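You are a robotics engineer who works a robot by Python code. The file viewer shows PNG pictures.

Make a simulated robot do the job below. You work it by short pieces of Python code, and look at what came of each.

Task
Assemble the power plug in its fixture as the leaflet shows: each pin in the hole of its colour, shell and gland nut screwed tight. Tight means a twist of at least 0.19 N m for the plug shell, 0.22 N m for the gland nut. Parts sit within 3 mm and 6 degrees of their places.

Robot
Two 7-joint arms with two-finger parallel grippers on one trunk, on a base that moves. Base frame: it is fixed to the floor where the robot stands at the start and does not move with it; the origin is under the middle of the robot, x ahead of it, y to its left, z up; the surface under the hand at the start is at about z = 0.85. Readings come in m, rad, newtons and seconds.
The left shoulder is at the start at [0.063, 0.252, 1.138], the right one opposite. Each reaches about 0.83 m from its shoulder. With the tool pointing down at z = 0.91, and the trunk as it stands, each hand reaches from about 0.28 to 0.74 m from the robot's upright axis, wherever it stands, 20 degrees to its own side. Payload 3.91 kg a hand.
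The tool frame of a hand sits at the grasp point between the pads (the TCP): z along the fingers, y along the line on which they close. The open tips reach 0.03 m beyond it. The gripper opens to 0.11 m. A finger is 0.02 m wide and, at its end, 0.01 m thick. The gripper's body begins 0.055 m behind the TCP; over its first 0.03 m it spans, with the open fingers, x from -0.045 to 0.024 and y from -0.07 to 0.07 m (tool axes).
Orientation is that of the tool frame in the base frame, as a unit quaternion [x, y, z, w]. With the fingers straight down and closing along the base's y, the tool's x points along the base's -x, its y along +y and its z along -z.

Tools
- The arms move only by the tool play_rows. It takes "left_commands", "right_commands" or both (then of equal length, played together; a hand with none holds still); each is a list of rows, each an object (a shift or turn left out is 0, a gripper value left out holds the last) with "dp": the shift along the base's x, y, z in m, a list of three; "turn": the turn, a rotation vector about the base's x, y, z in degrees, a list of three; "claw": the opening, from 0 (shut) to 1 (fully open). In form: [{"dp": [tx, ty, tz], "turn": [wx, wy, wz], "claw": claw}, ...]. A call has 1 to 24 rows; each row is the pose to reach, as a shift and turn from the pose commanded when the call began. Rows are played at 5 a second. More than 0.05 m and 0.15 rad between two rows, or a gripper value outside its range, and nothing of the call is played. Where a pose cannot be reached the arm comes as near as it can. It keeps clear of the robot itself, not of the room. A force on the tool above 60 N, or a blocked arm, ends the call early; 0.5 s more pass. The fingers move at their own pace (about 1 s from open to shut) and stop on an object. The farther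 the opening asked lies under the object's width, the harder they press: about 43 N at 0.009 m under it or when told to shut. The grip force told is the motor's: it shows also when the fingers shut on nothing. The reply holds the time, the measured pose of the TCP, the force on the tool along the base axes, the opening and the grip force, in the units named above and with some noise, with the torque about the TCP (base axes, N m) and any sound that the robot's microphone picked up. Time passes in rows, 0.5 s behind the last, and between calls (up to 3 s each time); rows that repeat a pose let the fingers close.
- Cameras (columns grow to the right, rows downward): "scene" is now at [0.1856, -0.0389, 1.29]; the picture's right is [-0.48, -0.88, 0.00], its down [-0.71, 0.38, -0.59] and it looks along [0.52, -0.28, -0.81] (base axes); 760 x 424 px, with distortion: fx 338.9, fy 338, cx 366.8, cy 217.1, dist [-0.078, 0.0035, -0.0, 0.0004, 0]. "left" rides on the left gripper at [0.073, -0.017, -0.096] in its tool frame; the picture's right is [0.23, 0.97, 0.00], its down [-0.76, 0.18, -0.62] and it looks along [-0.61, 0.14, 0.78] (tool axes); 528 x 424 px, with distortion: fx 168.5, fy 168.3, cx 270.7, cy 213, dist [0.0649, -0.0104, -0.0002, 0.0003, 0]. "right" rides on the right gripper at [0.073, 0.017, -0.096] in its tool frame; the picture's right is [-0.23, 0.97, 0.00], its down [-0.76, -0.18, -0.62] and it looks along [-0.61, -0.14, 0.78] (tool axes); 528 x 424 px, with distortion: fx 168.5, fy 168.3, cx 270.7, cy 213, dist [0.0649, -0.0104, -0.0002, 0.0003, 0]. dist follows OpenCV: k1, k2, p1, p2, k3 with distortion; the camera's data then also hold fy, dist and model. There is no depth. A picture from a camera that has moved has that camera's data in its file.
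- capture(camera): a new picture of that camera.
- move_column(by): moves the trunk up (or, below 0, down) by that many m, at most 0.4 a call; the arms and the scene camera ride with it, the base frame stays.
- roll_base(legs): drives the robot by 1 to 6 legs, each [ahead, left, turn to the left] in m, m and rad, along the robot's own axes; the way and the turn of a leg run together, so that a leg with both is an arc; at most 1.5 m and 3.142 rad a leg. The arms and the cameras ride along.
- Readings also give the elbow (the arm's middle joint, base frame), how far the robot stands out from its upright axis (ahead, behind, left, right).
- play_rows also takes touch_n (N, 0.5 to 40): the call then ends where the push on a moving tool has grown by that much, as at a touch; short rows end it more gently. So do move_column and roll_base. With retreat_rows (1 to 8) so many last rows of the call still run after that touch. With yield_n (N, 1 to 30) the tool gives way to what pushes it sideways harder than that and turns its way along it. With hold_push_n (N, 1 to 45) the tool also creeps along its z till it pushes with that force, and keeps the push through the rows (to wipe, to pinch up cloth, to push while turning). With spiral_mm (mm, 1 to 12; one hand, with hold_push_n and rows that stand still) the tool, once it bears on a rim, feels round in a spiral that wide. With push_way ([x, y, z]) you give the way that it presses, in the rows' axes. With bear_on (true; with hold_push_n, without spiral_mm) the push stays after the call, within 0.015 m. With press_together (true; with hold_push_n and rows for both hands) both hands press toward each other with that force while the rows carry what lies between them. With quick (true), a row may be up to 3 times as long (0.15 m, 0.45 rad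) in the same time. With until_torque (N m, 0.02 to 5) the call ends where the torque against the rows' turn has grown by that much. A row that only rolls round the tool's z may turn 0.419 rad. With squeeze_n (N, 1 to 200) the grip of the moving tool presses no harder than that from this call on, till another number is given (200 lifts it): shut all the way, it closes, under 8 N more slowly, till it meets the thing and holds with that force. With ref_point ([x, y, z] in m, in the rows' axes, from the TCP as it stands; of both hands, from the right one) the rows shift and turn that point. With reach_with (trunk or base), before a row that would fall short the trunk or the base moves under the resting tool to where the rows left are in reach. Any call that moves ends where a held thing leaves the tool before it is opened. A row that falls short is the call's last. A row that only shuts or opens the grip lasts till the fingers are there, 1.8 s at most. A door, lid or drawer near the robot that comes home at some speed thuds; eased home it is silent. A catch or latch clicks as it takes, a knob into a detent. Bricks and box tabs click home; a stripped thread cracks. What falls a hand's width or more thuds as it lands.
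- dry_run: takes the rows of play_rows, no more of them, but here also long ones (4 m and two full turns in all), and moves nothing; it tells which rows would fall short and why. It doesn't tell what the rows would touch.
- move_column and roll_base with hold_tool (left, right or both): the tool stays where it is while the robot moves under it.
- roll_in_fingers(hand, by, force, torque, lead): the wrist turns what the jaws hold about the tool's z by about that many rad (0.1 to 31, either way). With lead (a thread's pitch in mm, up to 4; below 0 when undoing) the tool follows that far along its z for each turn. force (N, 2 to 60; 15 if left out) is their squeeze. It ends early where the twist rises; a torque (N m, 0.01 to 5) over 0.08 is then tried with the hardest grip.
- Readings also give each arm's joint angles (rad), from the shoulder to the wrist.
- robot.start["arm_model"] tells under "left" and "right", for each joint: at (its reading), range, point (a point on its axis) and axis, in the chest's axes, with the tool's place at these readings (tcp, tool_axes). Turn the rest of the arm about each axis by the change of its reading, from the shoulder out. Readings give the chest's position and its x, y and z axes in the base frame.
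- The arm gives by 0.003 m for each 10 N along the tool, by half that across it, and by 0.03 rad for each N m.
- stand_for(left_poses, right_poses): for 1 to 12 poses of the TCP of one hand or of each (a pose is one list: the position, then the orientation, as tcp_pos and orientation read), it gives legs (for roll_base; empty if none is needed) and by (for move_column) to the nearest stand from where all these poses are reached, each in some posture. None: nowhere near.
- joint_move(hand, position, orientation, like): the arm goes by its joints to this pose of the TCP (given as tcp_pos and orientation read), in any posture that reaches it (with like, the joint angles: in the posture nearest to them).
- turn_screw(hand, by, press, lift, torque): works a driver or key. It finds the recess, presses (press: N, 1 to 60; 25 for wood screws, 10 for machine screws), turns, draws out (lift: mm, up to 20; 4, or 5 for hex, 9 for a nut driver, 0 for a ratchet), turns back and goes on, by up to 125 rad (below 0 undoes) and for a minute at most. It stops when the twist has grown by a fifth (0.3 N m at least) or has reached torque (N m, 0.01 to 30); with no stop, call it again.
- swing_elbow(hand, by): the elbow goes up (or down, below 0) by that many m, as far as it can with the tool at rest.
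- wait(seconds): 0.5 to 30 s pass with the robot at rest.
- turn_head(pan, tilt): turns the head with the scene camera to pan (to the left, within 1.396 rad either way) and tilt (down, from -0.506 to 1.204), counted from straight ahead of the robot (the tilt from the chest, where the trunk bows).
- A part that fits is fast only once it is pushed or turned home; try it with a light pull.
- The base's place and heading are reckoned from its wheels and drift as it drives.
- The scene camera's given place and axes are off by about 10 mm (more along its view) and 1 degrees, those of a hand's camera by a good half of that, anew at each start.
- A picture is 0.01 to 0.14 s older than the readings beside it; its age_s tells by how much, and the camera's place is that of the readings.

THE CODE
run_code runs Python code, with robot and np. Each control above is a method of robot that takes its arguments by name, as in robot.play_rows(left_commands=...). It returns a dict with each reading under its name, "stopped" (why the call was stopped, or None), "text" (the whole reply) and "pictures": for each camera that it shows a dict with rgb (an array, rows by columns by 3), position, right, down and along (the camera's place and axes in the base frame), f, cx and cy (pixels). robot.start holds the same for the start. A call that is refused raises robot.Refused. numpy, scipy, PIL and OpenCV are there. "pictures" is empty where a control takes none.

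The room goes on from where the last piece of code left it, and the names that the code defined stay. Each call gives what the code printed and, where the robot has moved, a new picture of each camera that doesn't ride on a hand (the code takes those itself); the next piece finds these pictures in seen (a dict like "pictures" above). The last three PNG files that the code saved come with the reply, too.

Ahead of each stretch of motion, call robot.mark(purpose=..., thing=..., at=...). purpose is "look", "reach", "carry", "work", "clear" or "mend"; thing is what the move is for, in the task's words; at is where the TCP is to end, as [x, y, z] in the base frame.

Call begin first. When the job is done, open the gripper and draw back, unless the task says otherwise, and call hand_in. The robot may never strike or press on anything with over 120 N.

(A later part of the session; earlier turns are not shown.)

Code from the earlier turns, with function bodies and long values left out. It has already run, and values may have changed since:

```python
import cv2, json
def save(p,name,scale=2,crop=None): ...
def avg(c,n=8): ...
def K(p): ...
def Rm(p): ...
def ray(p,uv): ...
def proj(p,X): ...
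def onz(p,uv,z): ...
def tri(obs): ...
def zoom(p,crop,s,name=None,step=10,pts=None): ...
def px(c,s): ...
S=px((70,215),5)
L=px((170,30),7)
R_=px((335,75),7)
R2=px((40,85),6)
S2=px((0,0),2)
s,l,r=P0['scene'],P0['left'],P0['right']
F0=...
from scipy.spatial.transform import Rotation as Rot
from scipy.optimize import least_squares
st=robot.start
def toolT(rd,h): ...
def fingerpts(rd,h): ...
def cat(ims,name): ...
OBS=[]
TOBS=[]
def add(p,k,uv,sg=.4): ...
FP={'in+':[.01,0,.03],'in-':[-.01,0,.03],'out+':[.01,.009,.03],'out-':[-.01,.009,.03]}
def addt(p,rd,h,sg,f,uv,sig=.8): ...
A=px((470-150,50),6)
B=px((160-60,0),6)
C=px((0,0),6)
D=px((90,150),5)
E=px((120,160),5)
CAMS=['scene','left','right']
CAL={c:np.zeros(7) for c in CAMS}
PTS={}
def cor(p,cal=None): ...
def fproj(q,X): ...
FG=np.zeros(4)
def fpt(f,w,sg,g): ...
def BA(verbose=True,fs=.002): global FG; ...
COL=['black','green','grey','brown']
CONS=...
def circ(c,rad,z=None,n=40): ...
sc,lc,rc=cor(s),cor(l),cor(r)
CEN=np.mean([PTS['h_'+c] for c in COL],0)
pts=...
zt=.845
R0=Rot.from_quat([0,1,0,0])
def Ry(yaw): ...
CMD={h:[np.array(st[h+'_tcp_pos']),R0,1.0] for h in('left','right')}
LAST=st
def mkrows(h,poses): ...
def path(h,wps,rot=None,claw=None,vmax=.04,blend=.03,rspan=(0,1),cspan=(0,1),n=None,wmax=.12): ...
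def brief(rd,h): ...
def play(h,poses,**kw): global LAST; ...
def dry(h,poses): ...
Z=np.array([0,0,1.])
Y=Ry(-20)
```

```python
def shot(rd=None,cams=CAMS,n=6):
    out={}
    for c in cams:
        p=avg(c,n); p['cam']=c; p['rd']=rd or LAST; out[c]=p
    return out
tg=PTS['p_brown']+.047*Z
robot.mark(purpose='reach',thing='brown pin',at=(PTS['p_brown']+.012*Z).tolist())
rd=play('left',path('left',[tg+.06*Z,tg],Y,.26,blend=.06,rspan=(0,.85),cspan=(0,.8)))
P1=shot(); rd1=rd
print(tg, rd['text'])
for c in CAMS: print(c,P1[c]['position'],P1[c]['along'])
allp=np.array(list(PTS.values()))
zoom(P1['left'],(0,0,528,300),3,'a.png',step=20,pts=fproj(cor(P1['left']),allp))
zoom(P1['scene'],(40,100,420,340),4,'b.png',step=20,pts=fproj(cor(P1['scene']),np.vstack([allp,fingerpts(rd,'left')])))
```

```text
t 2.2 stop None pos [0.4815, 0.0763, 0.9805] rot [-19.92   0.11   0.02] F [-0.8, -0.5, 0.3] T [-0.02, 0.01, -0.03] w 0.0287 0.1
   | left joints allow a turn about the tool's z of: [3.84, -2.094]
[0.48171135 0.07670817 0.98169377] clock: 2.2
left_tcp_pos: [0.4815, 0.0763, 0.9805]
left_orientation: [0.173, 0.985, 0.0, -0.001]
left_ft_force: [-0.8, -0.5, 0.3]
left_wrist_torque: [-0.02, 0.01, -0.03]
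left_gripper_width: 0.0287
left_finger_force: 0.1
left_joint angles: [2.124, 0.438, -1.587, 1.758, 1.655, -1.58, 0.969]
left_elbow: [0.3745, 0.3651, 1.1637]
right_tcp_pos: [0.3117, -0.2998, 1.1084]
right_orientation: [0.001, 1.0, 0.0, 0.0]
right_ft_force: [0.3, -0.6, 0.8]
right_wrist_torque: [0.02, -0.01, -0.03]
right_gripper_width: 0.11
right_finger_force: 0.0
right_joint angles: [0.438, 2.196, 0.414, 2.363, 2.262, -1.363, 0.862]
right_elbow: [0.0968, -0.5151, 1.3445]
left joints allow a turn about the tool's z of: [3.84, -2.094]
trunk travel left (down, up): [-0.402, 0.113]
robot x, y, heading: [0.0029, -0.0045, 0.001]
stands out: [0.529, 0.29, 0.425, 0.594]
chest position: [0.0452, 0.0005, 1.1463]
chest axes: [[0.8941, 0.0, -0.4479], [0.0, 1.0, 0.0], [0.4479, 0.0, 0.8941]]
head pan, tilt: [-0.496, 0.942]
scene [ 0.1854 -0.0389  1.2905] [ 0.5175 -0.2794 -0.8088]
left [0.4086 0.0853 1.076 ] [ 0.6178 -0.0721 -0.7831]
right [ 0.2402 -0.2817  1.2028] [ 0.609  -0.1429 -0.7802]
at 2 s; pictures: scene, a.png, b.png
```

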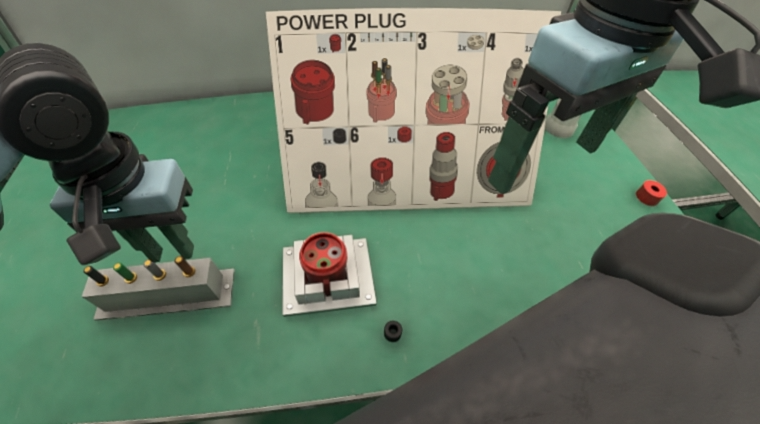

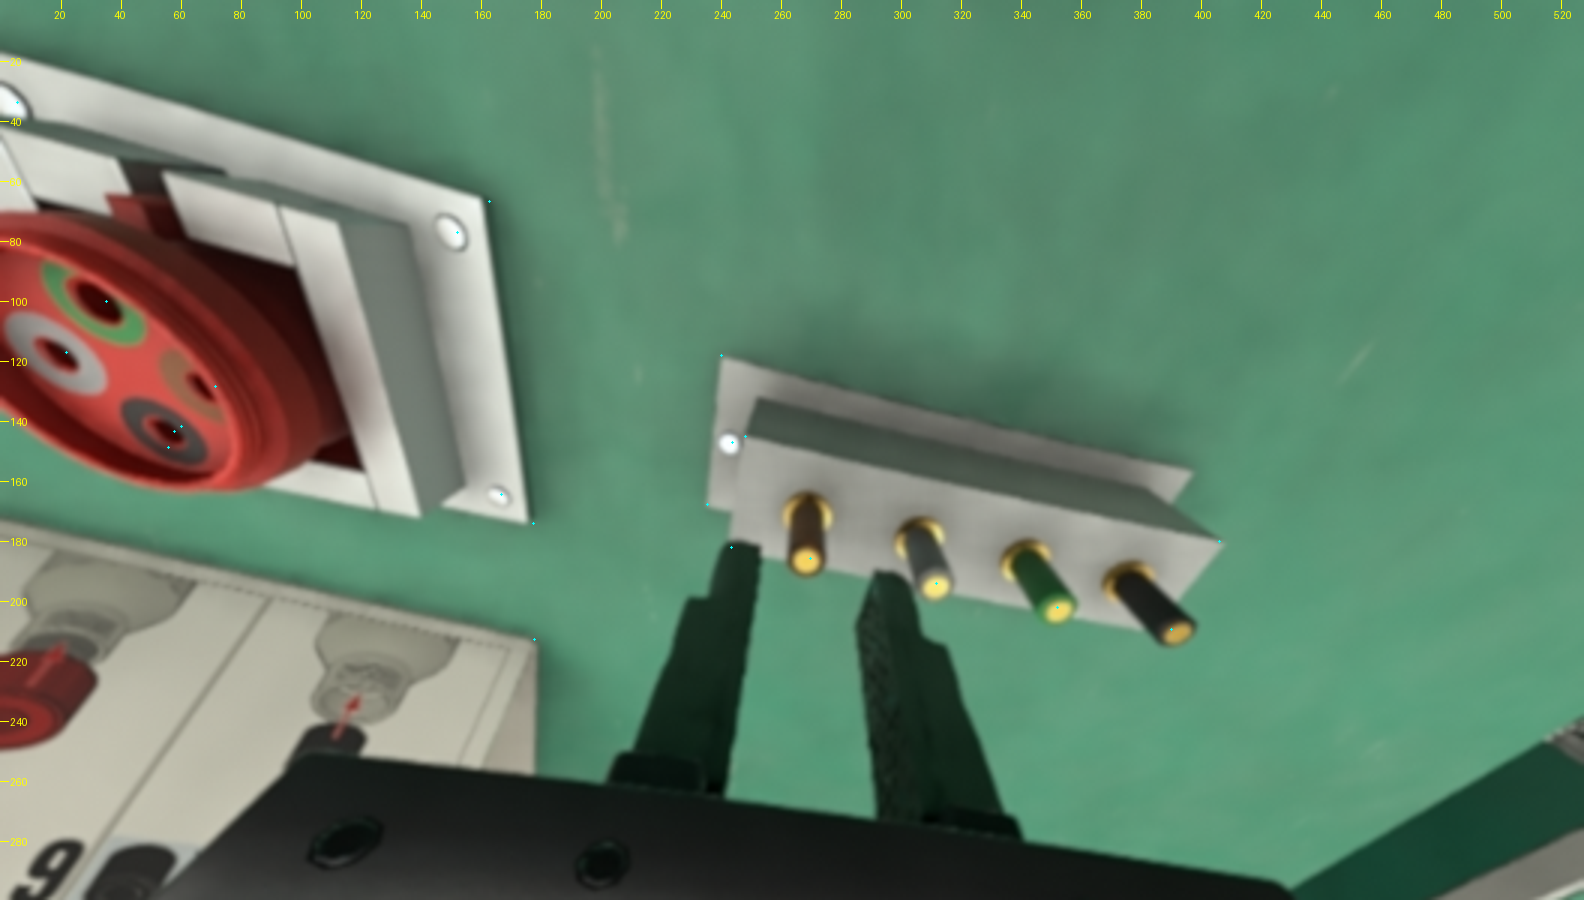

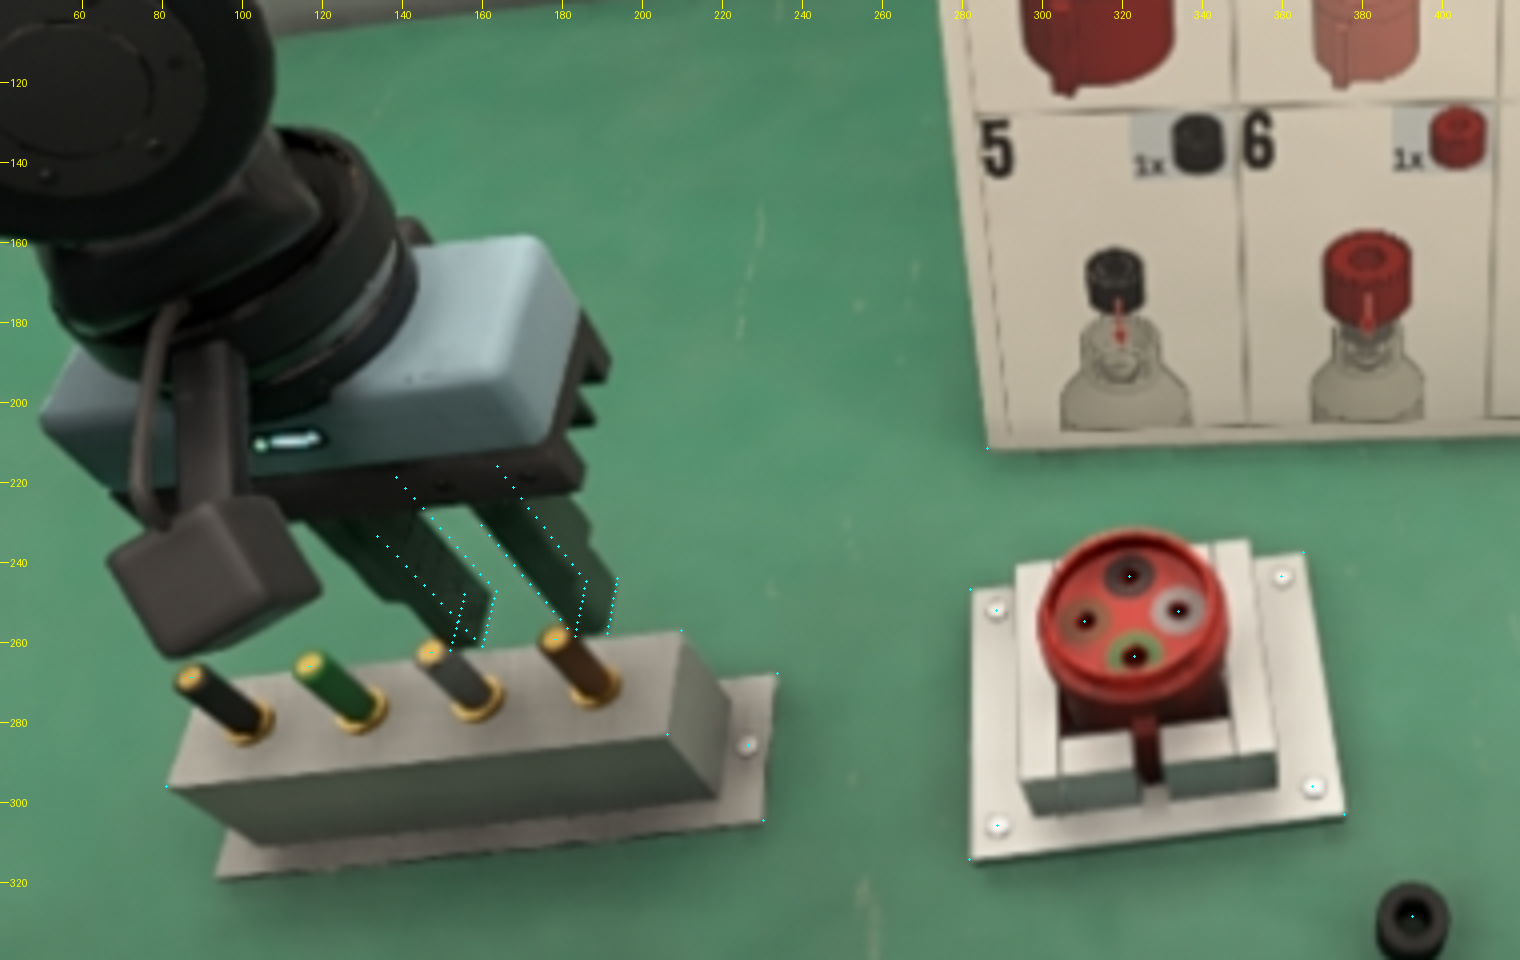

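```python
from scipy import ndimage as ndi
# nominal camera in tool frame (from the start), to get the resting tool pose from a picture
CT={}
for h,p in(('left',l),('right',r)):
    sgn=1 if h=='left' else -1
    t,R=toolT(st,h); print(h,(R.T@(p['position']-t)).round(4),(R.T@Rm(p)).round(4).T.tolist())
    CT[h]=(R.T@(p['position']-t),R.T@Rm(p))
    t,R=toolT(rd1,h); p=P1[h]; print(h,(R.T@(p['position']-t)).round(4),(R.T@Rm(p)).round(4).T.tolist())
def toolP(p):
    ct,cR=CT[p['cam']]; R=Rm(p)@cR.T; return p['position']-R@ct,R
def blob(p,uv,rad,w=(1,1,0),frac=.5,U=6):
    x0,y0=int(round(uv[0]))-rad-3,int(round(uv[1]))-rad-3; n=2*rad+7
    img=np.pad(p['rgb'],((40,40),(40,40),(0,0)),mode='edge')
    im=img[y0+40:y0+n+40,x0+40:x0+n+40].astype(float)@np.array(w,float)
    im=cv2.resize(im,None,fx=U,fy=U,interpolation=cv2.INTER_CUBIC)
    yy,xx=np.mgrid[:n*U,:n*U]; xx=x0+(xx+.5)/U-.5; yy=y0+(yy+.5)/U-.5
    d=np.hypot(xx-uv[0],yy-uv[1]); m=d<1.5
    i=np.argmax(np.where(m,im,-1e9)); pk=im.flat[i]; bg=np.percentile(im[(d>rad-1)&(d<rad+1)],70)
    lab,_=ndi.label((im>bg+frac*(pk-bg))&(d<rad+2)); mm=lab==lab.flat[i]
    return np.array([xx[mm].mean(),yy[mm].mean()]),np.sqrt(mm.sum()/np.pi)/U
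l1=P1['left'];s1=P1['scene'];T3=px((0,0),3)
for k,uv,rad,w in [('p_brown',(806,560),6,(1,1,0)),('p_grey',(935,586),6,(1,1,-1)),('p_green',(1058,610),6,(1,0,0)),('p_black',(1177,633),6,(1,0,0)),('s_rack',(729,444),5,(1,1,1)),('s_nl',(452,232),8,(1,1,1)),('s_fl',(499,496),6,(1,1,1)),
    ('h_green',(96,303),12,(0,-1,0)),('h_grey',(56,353),11,(0,-1,0)),('h_black',(165,433),8,(0,-1,0))]:
    b,rr=blob(l1,T3(*uv),rad,w); print(k,T3(*uv).round(1),b.round(2),round(rr,1))
    add(l1,k,b if np.linalg.norm(b-T3(*uv))<.8 else T3(*uv),.3 if k[0]=='p' else .5)
for k,uv in [('c_nl',(483,197)),('c_fl',(528,524)),('rk_bn',(722,356)),('rk_tn',(744,435)),('rk_ln',(1225,542)),('rk_bf',(707,507)),('leafBL',(538,641))]: add(l1,k,T3(*uv),.7)
def addt2(p,hp,w,sg,f,uv,sig=.6): TOBS.append((p,toolP(hp),w/2,sg,f,np.array(uv,float),sig))
addt2(l1,l1,.0287,-1,'in+',T3(761,545));addt2(l1,l1,.0287,1,'in+',T3(875,569));addt2(l1,l1,.0287,1,'in-',T3(853,624));addt2(l1,l1,.0287,-1,'out+',T3(726,538),1.2);addt2(l1,l1,.0287,1,'out+',T3(907,575),1.2)
T4=px((40,100),4)
addt2(s1,l1,.0287,1,'in+',T4(478,647),.8);addt2(s1,l1,.0287,1,'in-',T4(492,594),.8);addt2(s1,l1,.0287,-1,'out-',T4(613,580),1)
# refine the earlier hand-read points
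for i,o in enumerate(OBS):
    if o[0] is not l1 and o[1][:2] in('p_','h_') and not(o[0] is r and o[1][0]=='p'):
        b,rr=blob(o[0],o[2],4,(1,.5,-.7) if o[1][0]=='p' else (0,-1,0)); 
        if np.linalg.norm(b-o[2])<.7: OBS[i]=(o[0],o[1],b,.25)
BA()
print(toolP(l1)[0])
```

```text
left [ 0.0716 -0.0165 -0.0948] [[0.2257, 0.9742, 0.0002], [-0.762, 0.1767, -0.623], [-0.607, 0.1404, 0.7822]]
left [ 0.0718 -0.0164 -0.0954] [[0.2269, 0.9739, -0.002], [-0.7617, 0.1762, -0.6235], [-0.6069, 0.143, 0.7818]]
right [ 0.0716  0.018  -0.0943] [[-0.2259, 0.9742, 0.0005], [-0.76, -0.1759, -0.6257], [-0.6095, -0.1417, 0.78]]
right [ 0.0715  0.018  -0.0944] [[-0.2258, 0.9742, 0.0006], [-0.7601, -0.1759, -0.6255], [-0.6093, -0.1417, 0.7802]]
p_brown [268.2 186.2] [268.36 186.63] 3.7
p_grey [311.2 194.8] [311.62 195.33] 3.6
p_green [352.2 202.8] [352.58 203.41] 3.5
p_black [391.8 210.5] [392.13 210.84] 3.3
s_rack [242.5 147.5] [242.48 147.56] 3.0
s_nl [150.2  76.8] [150.99  77.12] 2.5
s_fl [165.8 164.8] [165.69 165.05] 1.8
h_green [ 31.5 100.5] [ 32.   100.04] 5.9
h_grey [ 18.2 117.2] [ 19.12 117.85] 4.1
h_black [ 54.5 143.8] [ 55.61 143.63] 3.5
scene [ -1.7  -7.9 -11.1  14.5  -4.2  -8.8  -0.1] [1.  1.1 1.  2.6 2.2 1.3 1.8]
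left [ 0.4 -4.   4.2 11.1  1.3  3.  -0.9] [0.3 0.5 1.  1.1 1.5 1.7 1.8]
right [-4.4 -8.6 -1.1 -2.9 10.6 13.2  0.1] [0.5 0.8 1.  3.5 2.  2.  2. ]
FG [-0.38 -0.15 -0.02  0.66] rms 0.45296834138188946
h_black [ 0.4333 -0.0994  0.9133] [0.5 0.4 1. ] [0.2, 0.3, 0.2, 0.3]
h_brown [ 0.4238 -0.079   0.9133] [0.5 0.4 1. ] [0.1, 0.1, 0.0]
h_grey [ 0.413  -0.1085  0.9133] [0.5 0.4 1. ] [0.1, 0.1, 0.1, 0.2]
h_green [ 0.4039 -0.0884  0.9133] [0.5 0.4 1. ] [0.1, 0.2, 0.0, 0.4]
p_black [0.5213 0.1894 0.9387] [0.9 0.6 1.3] [0.1, 0.2, 0.2]
p_green [0.5077 0.1516 0.9386] [0.8 0.5 1.2] [0.1, 0.2, 0.1]
p_grey [0.494  0.1137 0.9386] [0.7 0.3 1.2] [0.1, 0.2, 0.1]
p_brown [0.4801 0.0758 0.9385] [0.6 0.3 1.2] [0.3, 0.0, 0.3, 0.2]
s_nr [ 0.3582 -0.1307  0.8572] [0.6 0.5 1.1] [0.1, 0.2, 0.3]
s_nl [ 0.3958 -0.0267  0.8572] [0.5 0.4 1.1] [0.1, 0.1, 0.2, 0.1]
s_fr [ 0.441  -0.1607  0.8572] [0.8 0.7 1.2] [0.2, 0.2]
s_fl [ 0.4783 -0.0569  0.8572] [0.7 0.5 1.2] [0.3, 0.6, 0.2]
s_rack [0.4686 0.0446 0.8537] [0.7 0.5 1.4] [0.3, 0.2, 0.2, 0.2]
seal [ 0.2989 -0.1357  0.8664] [0.6 0.6 1.6] [0.0, 0.0]
nut [ 0.2846 -0.6757  0.8785] [ 2.5 13.7  9.9] [0.0, 0.0]
leafBL [ 0.5589 -0.0809  0.8516] [1.8 1.3 2.5] [0.3, 0.4, 0.2]
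leafBR [ 0.3768 -0.4643  0.8517] [1.8 2.5 2.7] [0.3, 0.4]
c_nl [ 0.3891 -0.0137  0.8557] [0.5 0.5 1.3] [0.3, 0.3, 0.0, 0.3]
c_nr [ 0.3443 -0.136   0.8557] [0.7 0.7 1.3] [0.2, 0.2, 0.4]
c_fl [ 0.4925 -0.0513  0.8558] [0.9 0.7 1.3] [0.2, 0.3, 0.4]
c_fr [ 0.4478 -0.174   0.8558] [1.  0.9 1.3] [0.1, 0.2]
rk_tn [0.4527 0.059  0.9041] [0.7 0.5 1.3] [0.2, 0.3, 0.3, 0.4]
rk_tf [0.4905 0.0457 0.9041] [1.  0.7 1.4] [0.1, 0.2, 0.1]
rk_ln [0.5108 0.2197 0.9041] [1.  0.9 1.4] [0.4, 0.2, 0.4]
rk_bn [0.438  0.0482 0.8516] [0.7 0.6 1.6] [0.2, 0.4, 0.2, 0.4]
rk_bf [0.4947 0.0276 0.8511] [1.  0.6 1.8] [0.5, 0.3, 0.3, 0.3]
[('s', [-0.0, 0.0]), ('s', [0.6, 0.0]), ('s', [0.4, -0.4]), ('s', [0.3, -0.8]), ('s', [-0.1, 0.4]), ('s', [0.9, -0.4]), ('s', [0.0, -0.1]), ('s', [-0.2, 1.5]), ('s', [-0.1, 0.3]), ('s', [-0.5, -1.1]), ('l', [-0.3, 0.3]), ('l', [0.0, 0.0]), ('l', [0.2, -0.2]), ('l', [0.4, -0.0]), ('l', [0.5, -0.0]), ('r', [-0.2, 0.1]), ('r', [0.5, -0.8]), ('r', [-0.1, 0.0]), ('r', [-0.1, -0.2]), ('r', [0.0, -0.3]), ('r', [-0.4, 1.0]), ('l', [0.5, 0.2]), ('l', [-0.5, -0.2]), ('l', [0.3, 0.3]), ('l', [0.6, 0.2]), ('l', [-0.6, -0.1]), ('s', [0.5, 0.2]), ('s', [0.3, 0.1]), ('s', [0.7, 0.3])]
[0.48147473 0.07668973 0.98105777]
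at 2 s; pictures: none, as the robot has not moved
```

```python
ZG=.9495
g=np.r_[PTS['p_brown'][:2],ZG]
ps=path('left',[g],n=4)
rd=play('left',ps+[(g,Y,0.0)])
P2=shot(cams=['left'])
print(toolP(P2['left'])[0]-g)
zoom(P2['left'],(200,120,350,250),6,'a.png')
```

```text
t 3.9 stop None pos [0.4801, 0.0766, 0.9496] rot [-19.81  -0.02   0.11] F [-0.6, 0.0, -1.2] T [-0.01, -0.03, -0.01] w 0.0103 42.6
   | left joints allow a turn about the tool's z of: [3.84, -1.92]
[ 0.00051734 -0.0002247   0.00095049]
at 4 s; pictures: scene, a.png
```

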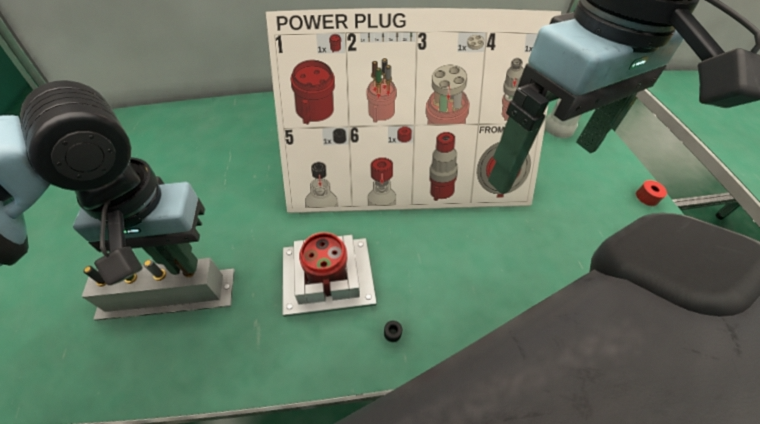

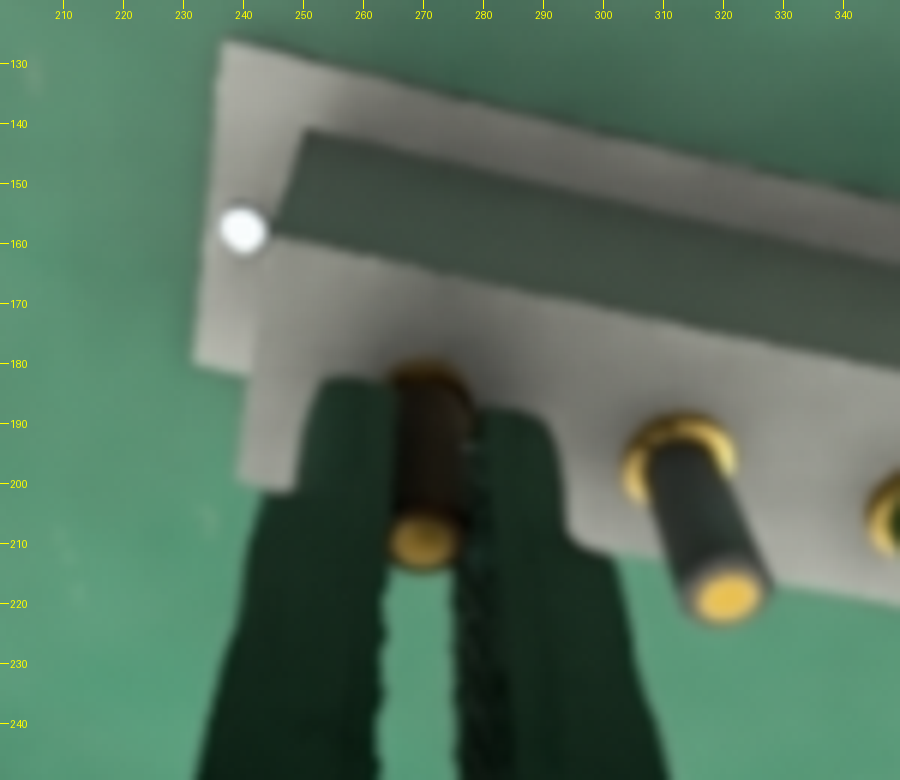

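```python
robot.mark(purpose='carry',thing='brown pin',at=(PTS['h_brown']+.0455*Z).tolist())
h=PTS['h_brown']
rd=play('left',path('left',[[g[0],g[1],1.04],[h[0],h[1],1.028]],blend=.03,vmax=.03))
P3=shot(); rd3=rd
print(toolP(P3['left'])[0],CMD['left'][0],toolP(P3['right'])[0],rd['right_tcp_pos'])
def views(P,hand='left',extra=None,name='a.png'):
    t,R=toolP(P[hand]); ax=t+np.outer(np.arange(.045,.101,.01),R[:,2])
    hs=np.array([PTS['h_'+c] for c in COL]); pts=np.vstack([hs,ax]) if extra is None else extra
    ims=[]
    for c,hw,sc_ in(('left',45,7),('right',40,8),('scene',45,7)):
        if c not in P: continue
        q=cor(P[c]); u=fproj(q,hs.mean(0)+.02*Z).round().astype(int)
        ims.append(zoom(P[c],(u[0]-hw,u[1]-hw-10,u[0]+hw,u[1]+hw+10),sc_,pts=fproj(q,pts) if len(pts) else None))
    cat(ims,name)
views(P3)
zoom(P3['left'],(0,0,528,300),3,'b.png',step=20,pts=fproj(cor(P3['left']),np.array(list(PTS.values()))))
```

```text
t 6.5 stop None pos [0.425, -0.0789, 1.0289] rot [-19.81  -0.02   0.11] F [0.2, 0.3, -1.2] T [-0.03, -0.01, 0.0] w 0.0103 43.1
   | left joints allow a turn about the tool's z of: [4.189, -2.094]
[ 0.42407792 -0.07973483  1.02784846] [ 0.42376167 -0.07904973  1.028     ] [ 0.31179799 -0.29981527  1.10850141] [0.3118, -0.2998, 1.1085]
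at 7 s; pictures: scene, a.png, b.png
```

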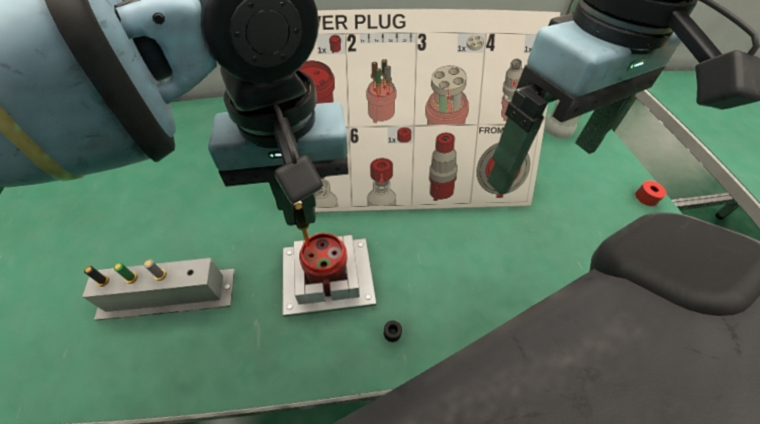

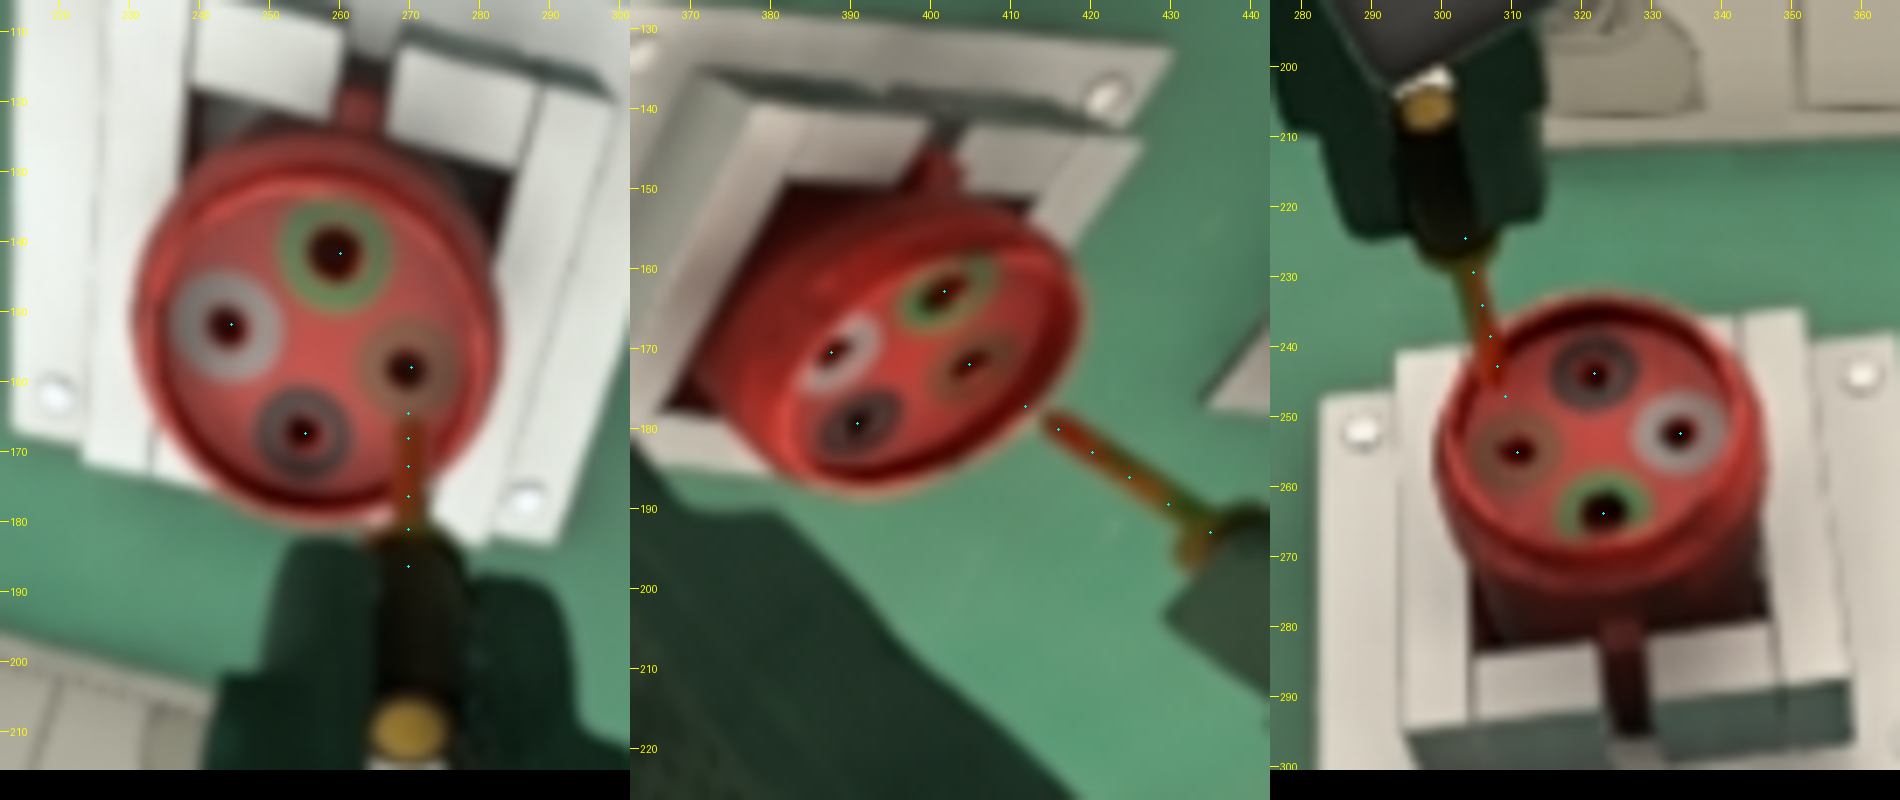

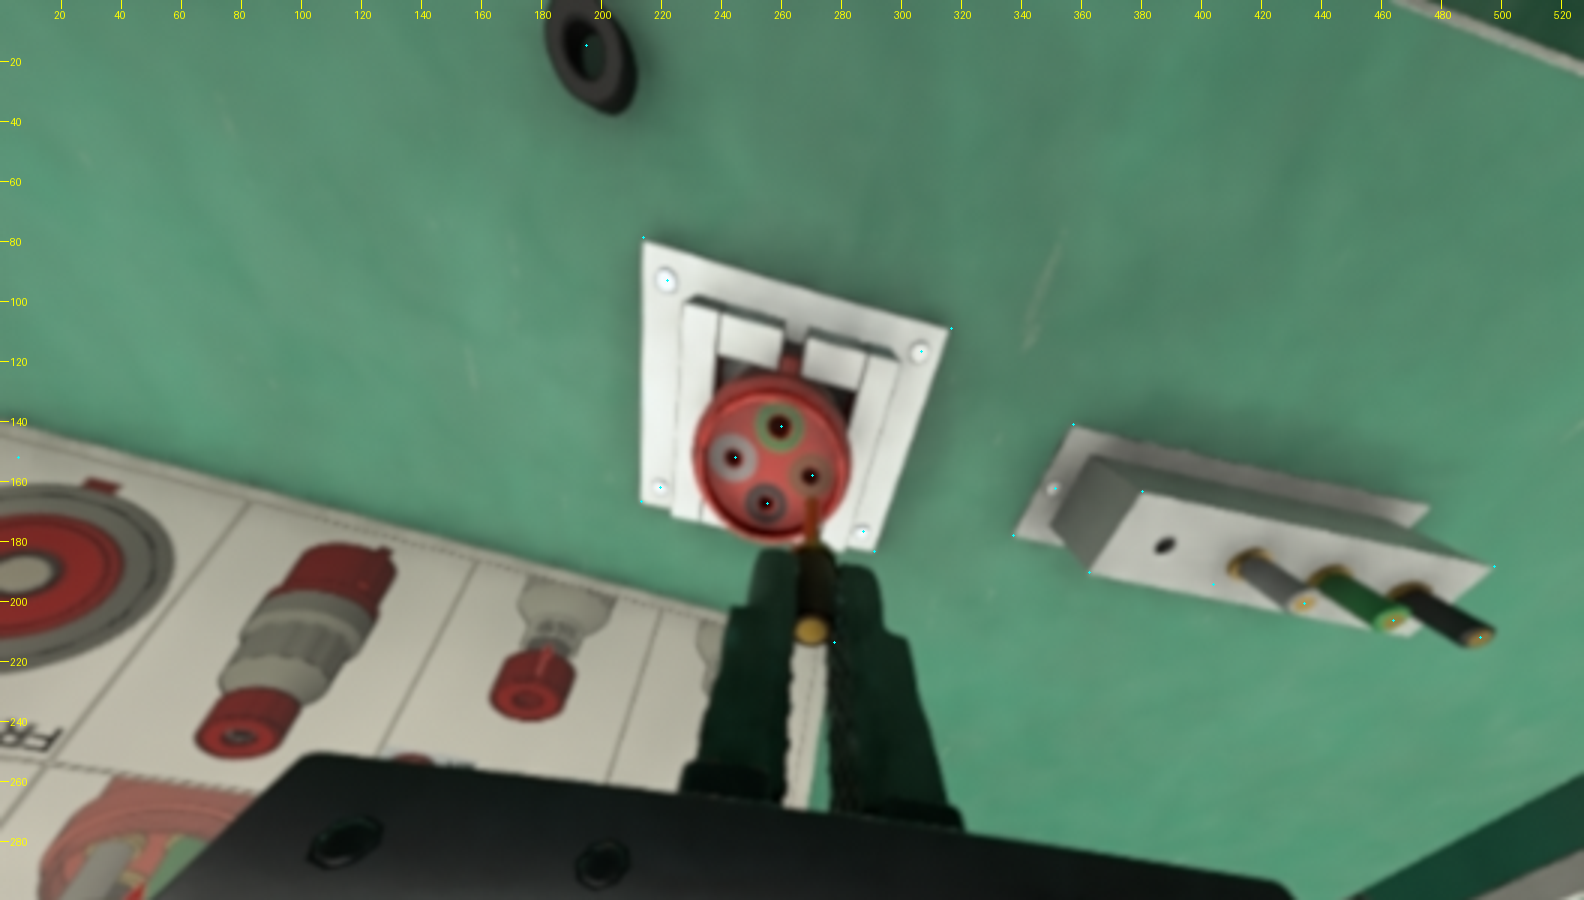

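```python
def insert(xy,zs,touch=6,R=None,h='left'):
    return play(h,[(np.r_[xy[:2],z],R or Y,None) for z in zs],touch_n=touch)
ZS=[1.004,1.002,1.0,.998,.996,.992,.987,.982,.977,.972,.967,.964,.962,.960,.958,.956]
rd=insert(h,[1.023,1.018,1.013,1.008]+ZS)
P4=shot(); views(P4,extra=np.zeros((0,3)))
```

```text
t 10.9 stop None pos [0.424, -0.0789, 0.9571] rot [-19.81  -0.13   0.09] F [0.3, 0.9, 4.6] T [-0.01, 0.04, 0.02] w 0.0103 43.4
   | left joints allow a turn about the tool's z of: [4.189, -1.745]
at 11 s; pictures: scene, a.png
```

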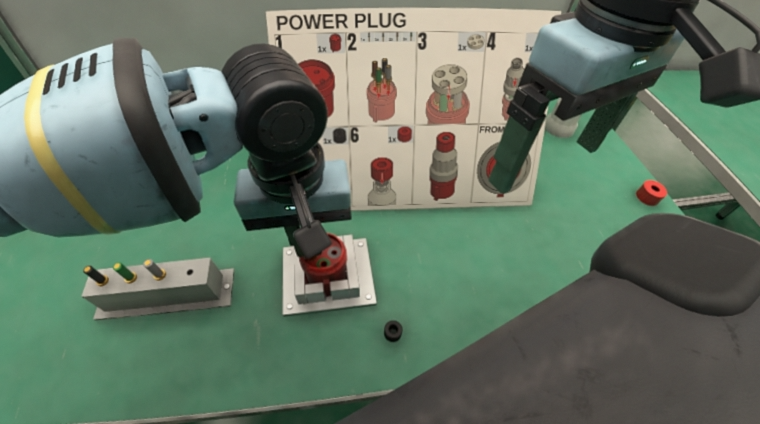

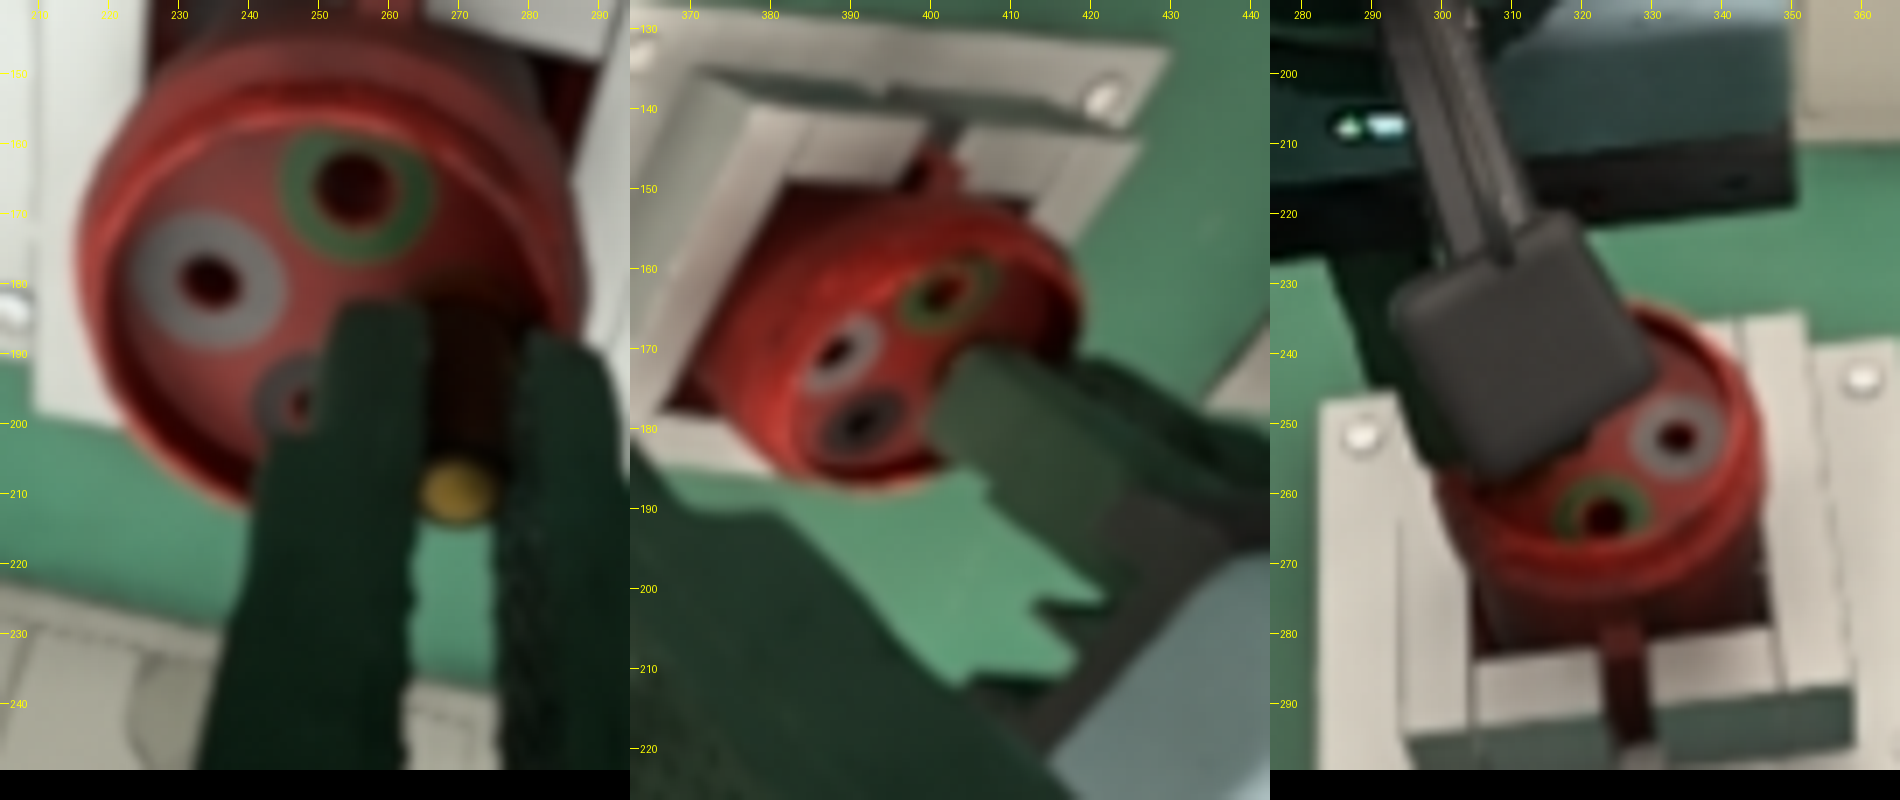

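```python
robot.mark(purpose='work',thing='brown pin',at=[h[0],h[1],.957])
rd=play('left',[(np.r_[h[:2],z],Y,None) for z in (.954,.952)])
print(toolP(avg('left',1)|{'cam':'left'})[0])
rd=play('left',[(np.r_[h[:2],z],Y,None) for z in (.956,.9592)])
print(toolP(avg('left',1)|{'cam':'left'})[0])
```

```text
t 11.5 stop None pos [0.4239, -0.0788, 0.957] rot [-19.81  -0.13   0.09] F [-0.2, 1.1, 11.2] T [0.04, 0.04, -0.02] w 0.0103 43.0
   | left joints allow a turn about the tool's z of: [4.189, -1.745]
[ 0.42361303 -0.07831802  0.95859253]
t 12.3 stop None pos [0.4241, -0.0794, 0.9583] rot [-19.81  -0.02   0.11] F [0.3, 0.1, -0.2] T [-0.01, -0.04, 0.06] w 0.0103 43.4
   | left joints allow a turn about the tool's z of: [4.189, -1.745]
[ 0.42381176 -0.0793557   0.96036725]
at 12 s; pictures: scene
```

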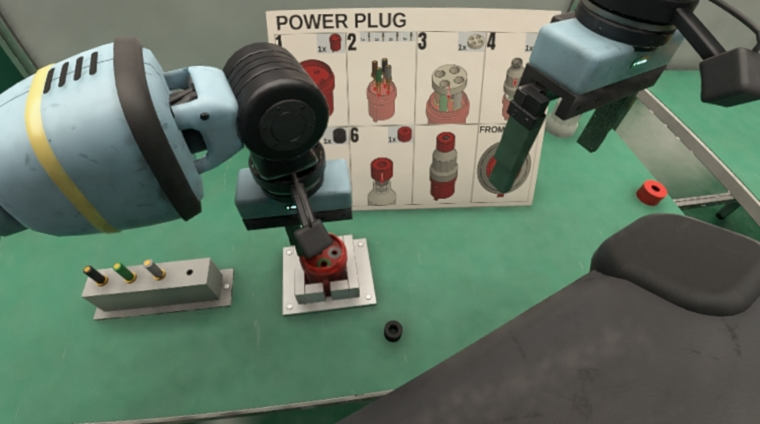

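```python
rd=play('left',[(np.r_[h[:2],z],Y,None) for z in (.955,.951,.947,.944)])
a=avg('left',4)|{'cam':'left'}; print(toolP(a)[0])
rd=play('left',[(np.r_[h[:2],z],Y,None) for z in (.952,.958,.9615)])
b=avg('left',4)|{'cam':'left'}; print(toolP(b)[0])
for p in (P4['left'],a,b): print(blob(p,(234.5,180),7,(0,-1,0)),blob(p,(255,166.5),8,(0,-1,0)),blob(p,(270,210),7,(1,1,0)))
def gam(p,g=.55): return p|{'rgb':(255*(p['rgb']/255.)**g).astype(np.uint8)}
cat([zoom(gam(p),(210,130,300,230),8) for p in (a,b)],'a.png')
```

```text
t 13.3 stop None pos [0.422, -0.0796, 0.9579] rot [-19.92  -0.07  -0.25] F [-2.3, 0.5, 30.0] T [0.05, 0.15, -0.01] w 0.0103 42.7
   | left joints allow a turn about the tool's z of: [4.189, -1.745]
[ 0.42252554 -0.07877203  0.95888085]
t 14.2 stop None pos [0.4243, -0.0792, 0.962] rot [-19.81   0.    -0.  ] F [-0.6, 0.2, 0.3] T [0.02, -0.01, 0.01] w 0.0103 43.6
   | left joints allow a turn about the tool's z of: [4.189, -1.745]
[ 0.42290831 -0.07924517  0.96193163]
(array([234.50680377, 179.83583998]), np.float64(3.795197274163298)) (array([255.28245138, 166.47766848]), np.float64(5.105491445682707)) (array([269.28134457, 213.51907696]), np.float64(5.2219294246869525))
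(array([235.02810522, 179.85161537]), np.float64(3.6744583735514618)) (array([255.82068787, 166.60787533]), np.float64(5.057641360494112)) (array([269.40784991, 213.12406072]), np.float64(5.4237568758335755))
(array([235.32854545, 178.24345455]), np.float64(3.4867849466183354)) (array([255.81888889, 165.11516517]), np.float64(4.9534217526877855)) (array([269.26559486, 213.63504823]), np.float64(5.243895249694292))
at 14 s; pictures: scene, a.png
```

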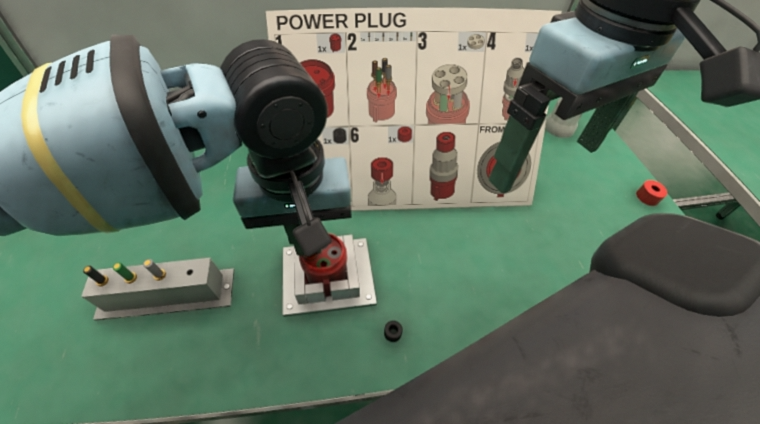

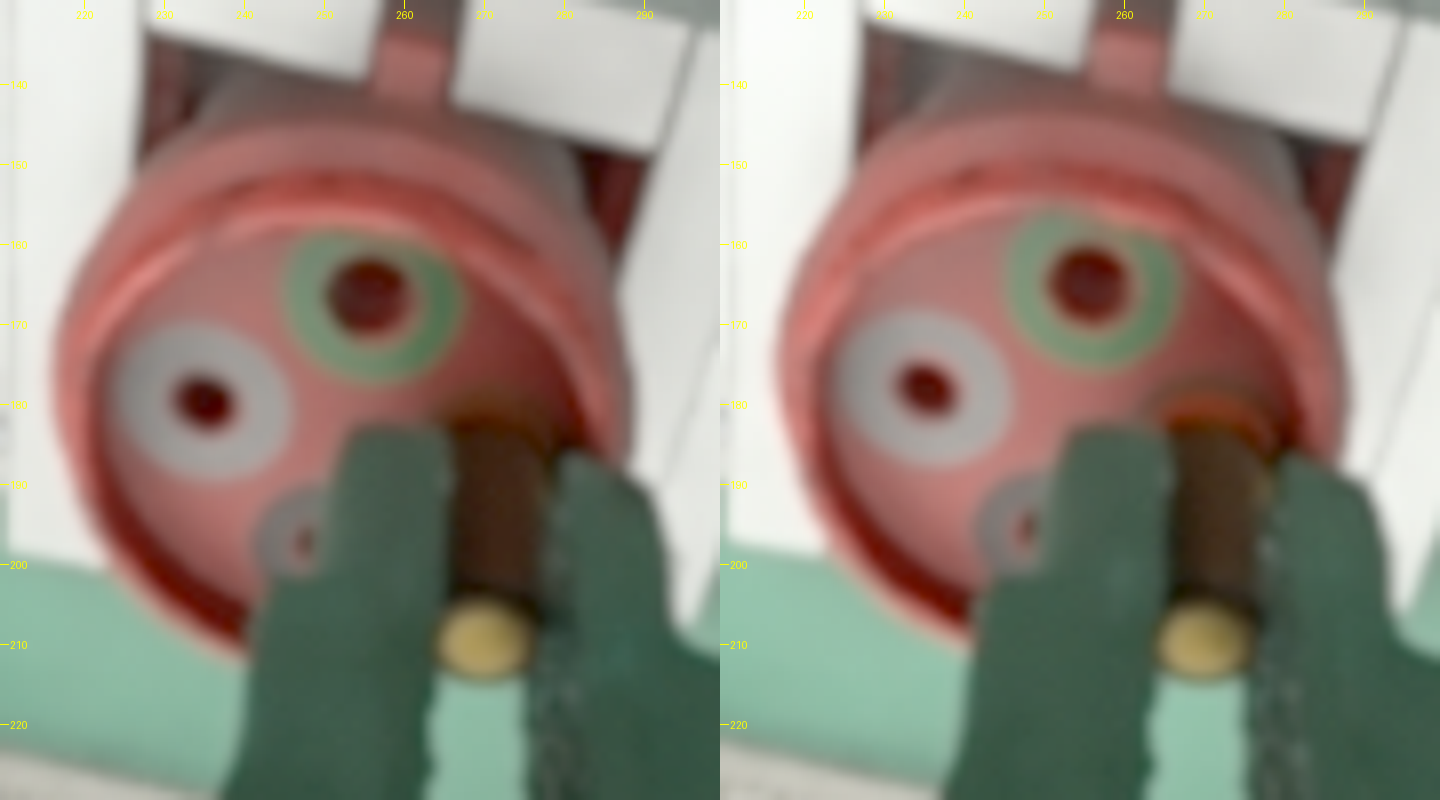

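```python
robot.mark(purpose='carry',thing='brown pin',at=[h[0],h[1],.9575])
def release(hand,c,thing):
    p=CMD[hand][0]; robot.mark(purpose='clear',thing=thing,at=[float(x) for x in p])
    return play(hand,[(p,CMD[hand][1],c)])
rd=play('left',[(np.r_[h[:2],.957],Y,None)])
release('left',.24,'brown pin')
def pick_pin(c,off=0):
    g=np.r_[PTS['p_'+c][:2],ZG]+off*UU; p=CMD['left'][0]
    robot.mark(purpose='reach',thing=c+' pin',at=g.tolist())
    ps=path('left',[[p[0],p[1],1.012],[g[0],g[1],1.012],g],blend=.028,vmax=.032)
    rd=play('left',ps+[(g,Y,0.0)])
    return g
UU=np.array([np.cos(np.radians(-20)),np.sin(np.radians(-20)),0]); VV=np.cross(Z,UU)
g=pick_pin('grey')
P5=shot()
cat([zoom(gam(P5['left']),(220,150,340,250),6),zoom(P5['right'],(360,130,440,210),8),zoom(P5['scene'],(285,215,365,295),8)],'a.png')
```

```text
t 14.8 stop None pos [0.4243, -0.0794, 0.9578] rot [-19.81   0.    -0.  ] F [0.0, 1.2, 1.7] T [0.02, -0.01, -0.01] w 0.0103 43.3
   | left joints allow a turn about the tool's z of: [4.189, -1.745]
t 15.4 stop None pos [0.4234, -0.079, 0.9569] rot [-19.81   0.    -0.  ] F [0.1, -0.2, -0.2] T [0.02, 0.0, 0.0] w 0.0265 0.1
   | left_mean force: [0.32, -0.08, 1.21]
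   | right_mean force: [0.2, -0.34, -0.23]
   | left joints allow a turn about the tool's z of: [4.189, -1.745]
t 18.8 stop None pos [0.4948, 0.1135, 0.9497] rot [-19.81   0.09   0.13] F [-0.2, 0.1, 0.8] T [-0.03, -0.02, 0.01] w 0.0105 43.2
   | left joints allow a turn about the tool's z of: [3.84, -2.094]
at 19 s; pictures: scene, a.png
```

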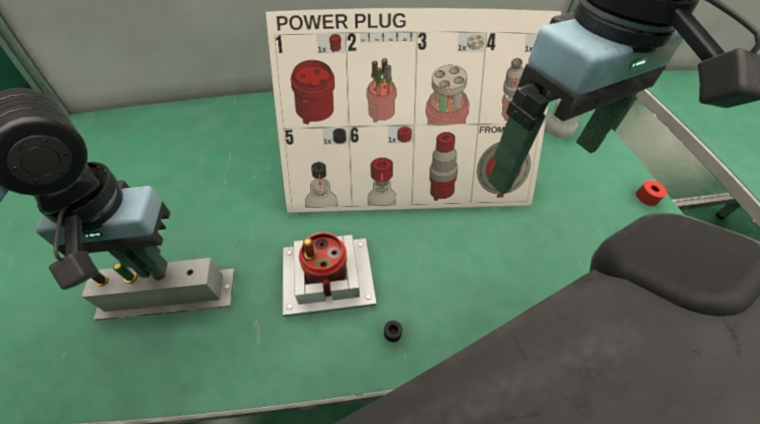

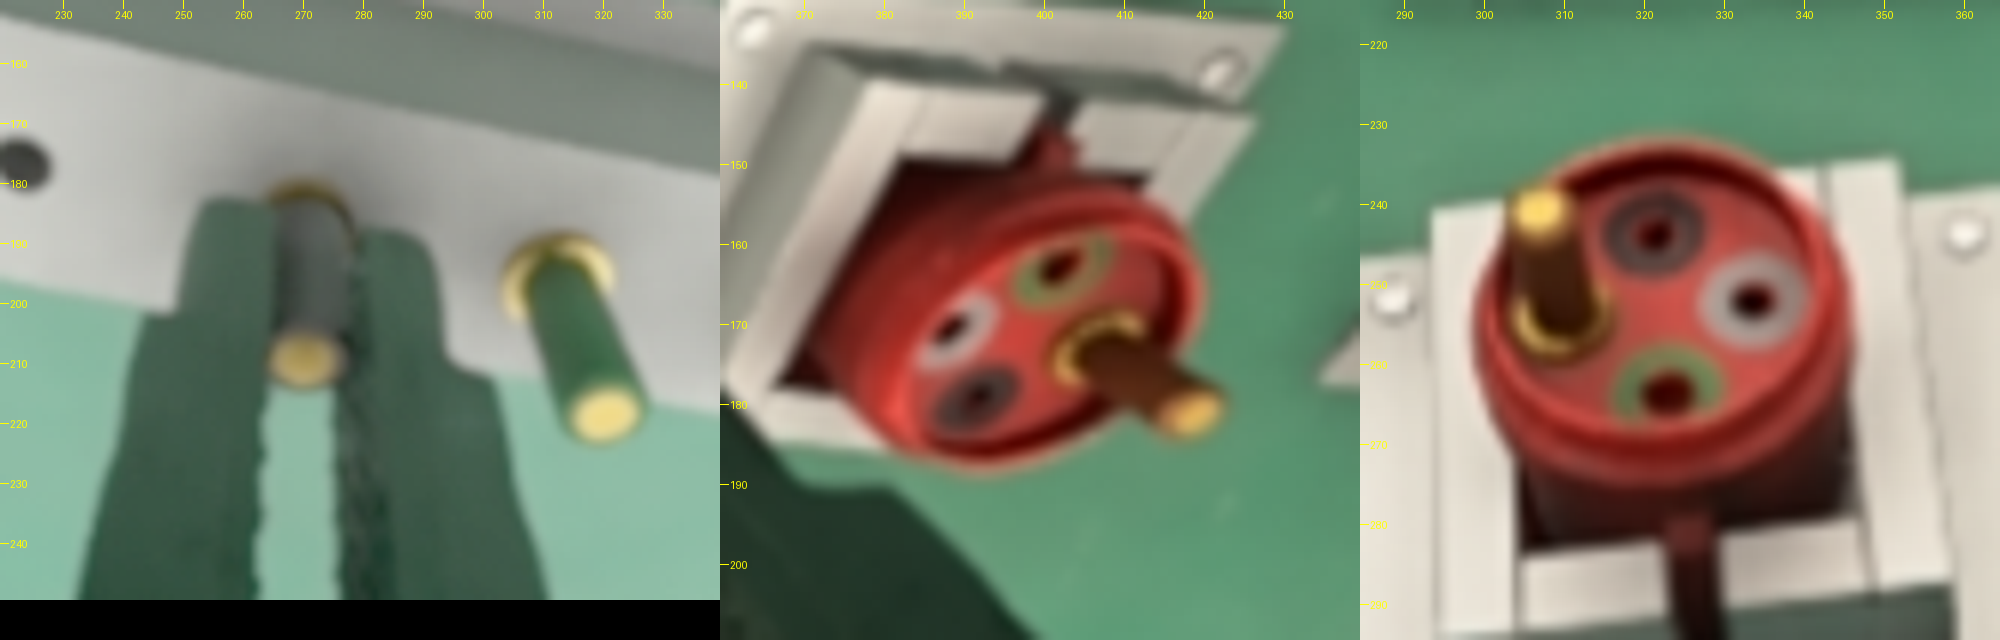

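```python
def carry_pin(c,off=0):
    h=PTS['h_'+c]+off*UU; p=CMD['left'][0]
    robot.mark(purpose='carry',thing=c+' pin',at=[h[0],h[1],.9585])
    rd=play('left',path('left',[[p[0],p[1],1.05],[h[0],h[1],1.05],[h[0],h[1],1.007]],blend=[.05,.022],vmax=.035))
    P=shot(); 
    hs=np.array([PTS['h_'+k] for k in COL]); pts=np.vstack([hs,PTS['h_'+c]+np.outer(np.arange(.007,.05,.01),Z)])
    views({k:gam(v,.7) for k,v in P.items()},extra=pts); return h,P
h,P6=carry_pin('grey')
```

```text
t 21.9 stop None pos [0.4109, -0.1105, 1.0061] rot [-19.81   0.09   0.13] F [-0.7, 0.7, -0.4] T [-0.02, -0.01, 0.01] w 0.0105 42.6
   | left joints allow a turn about the tool's z of: [4.189, -1.745]
at 22 s; pictures: scene, a.png
```

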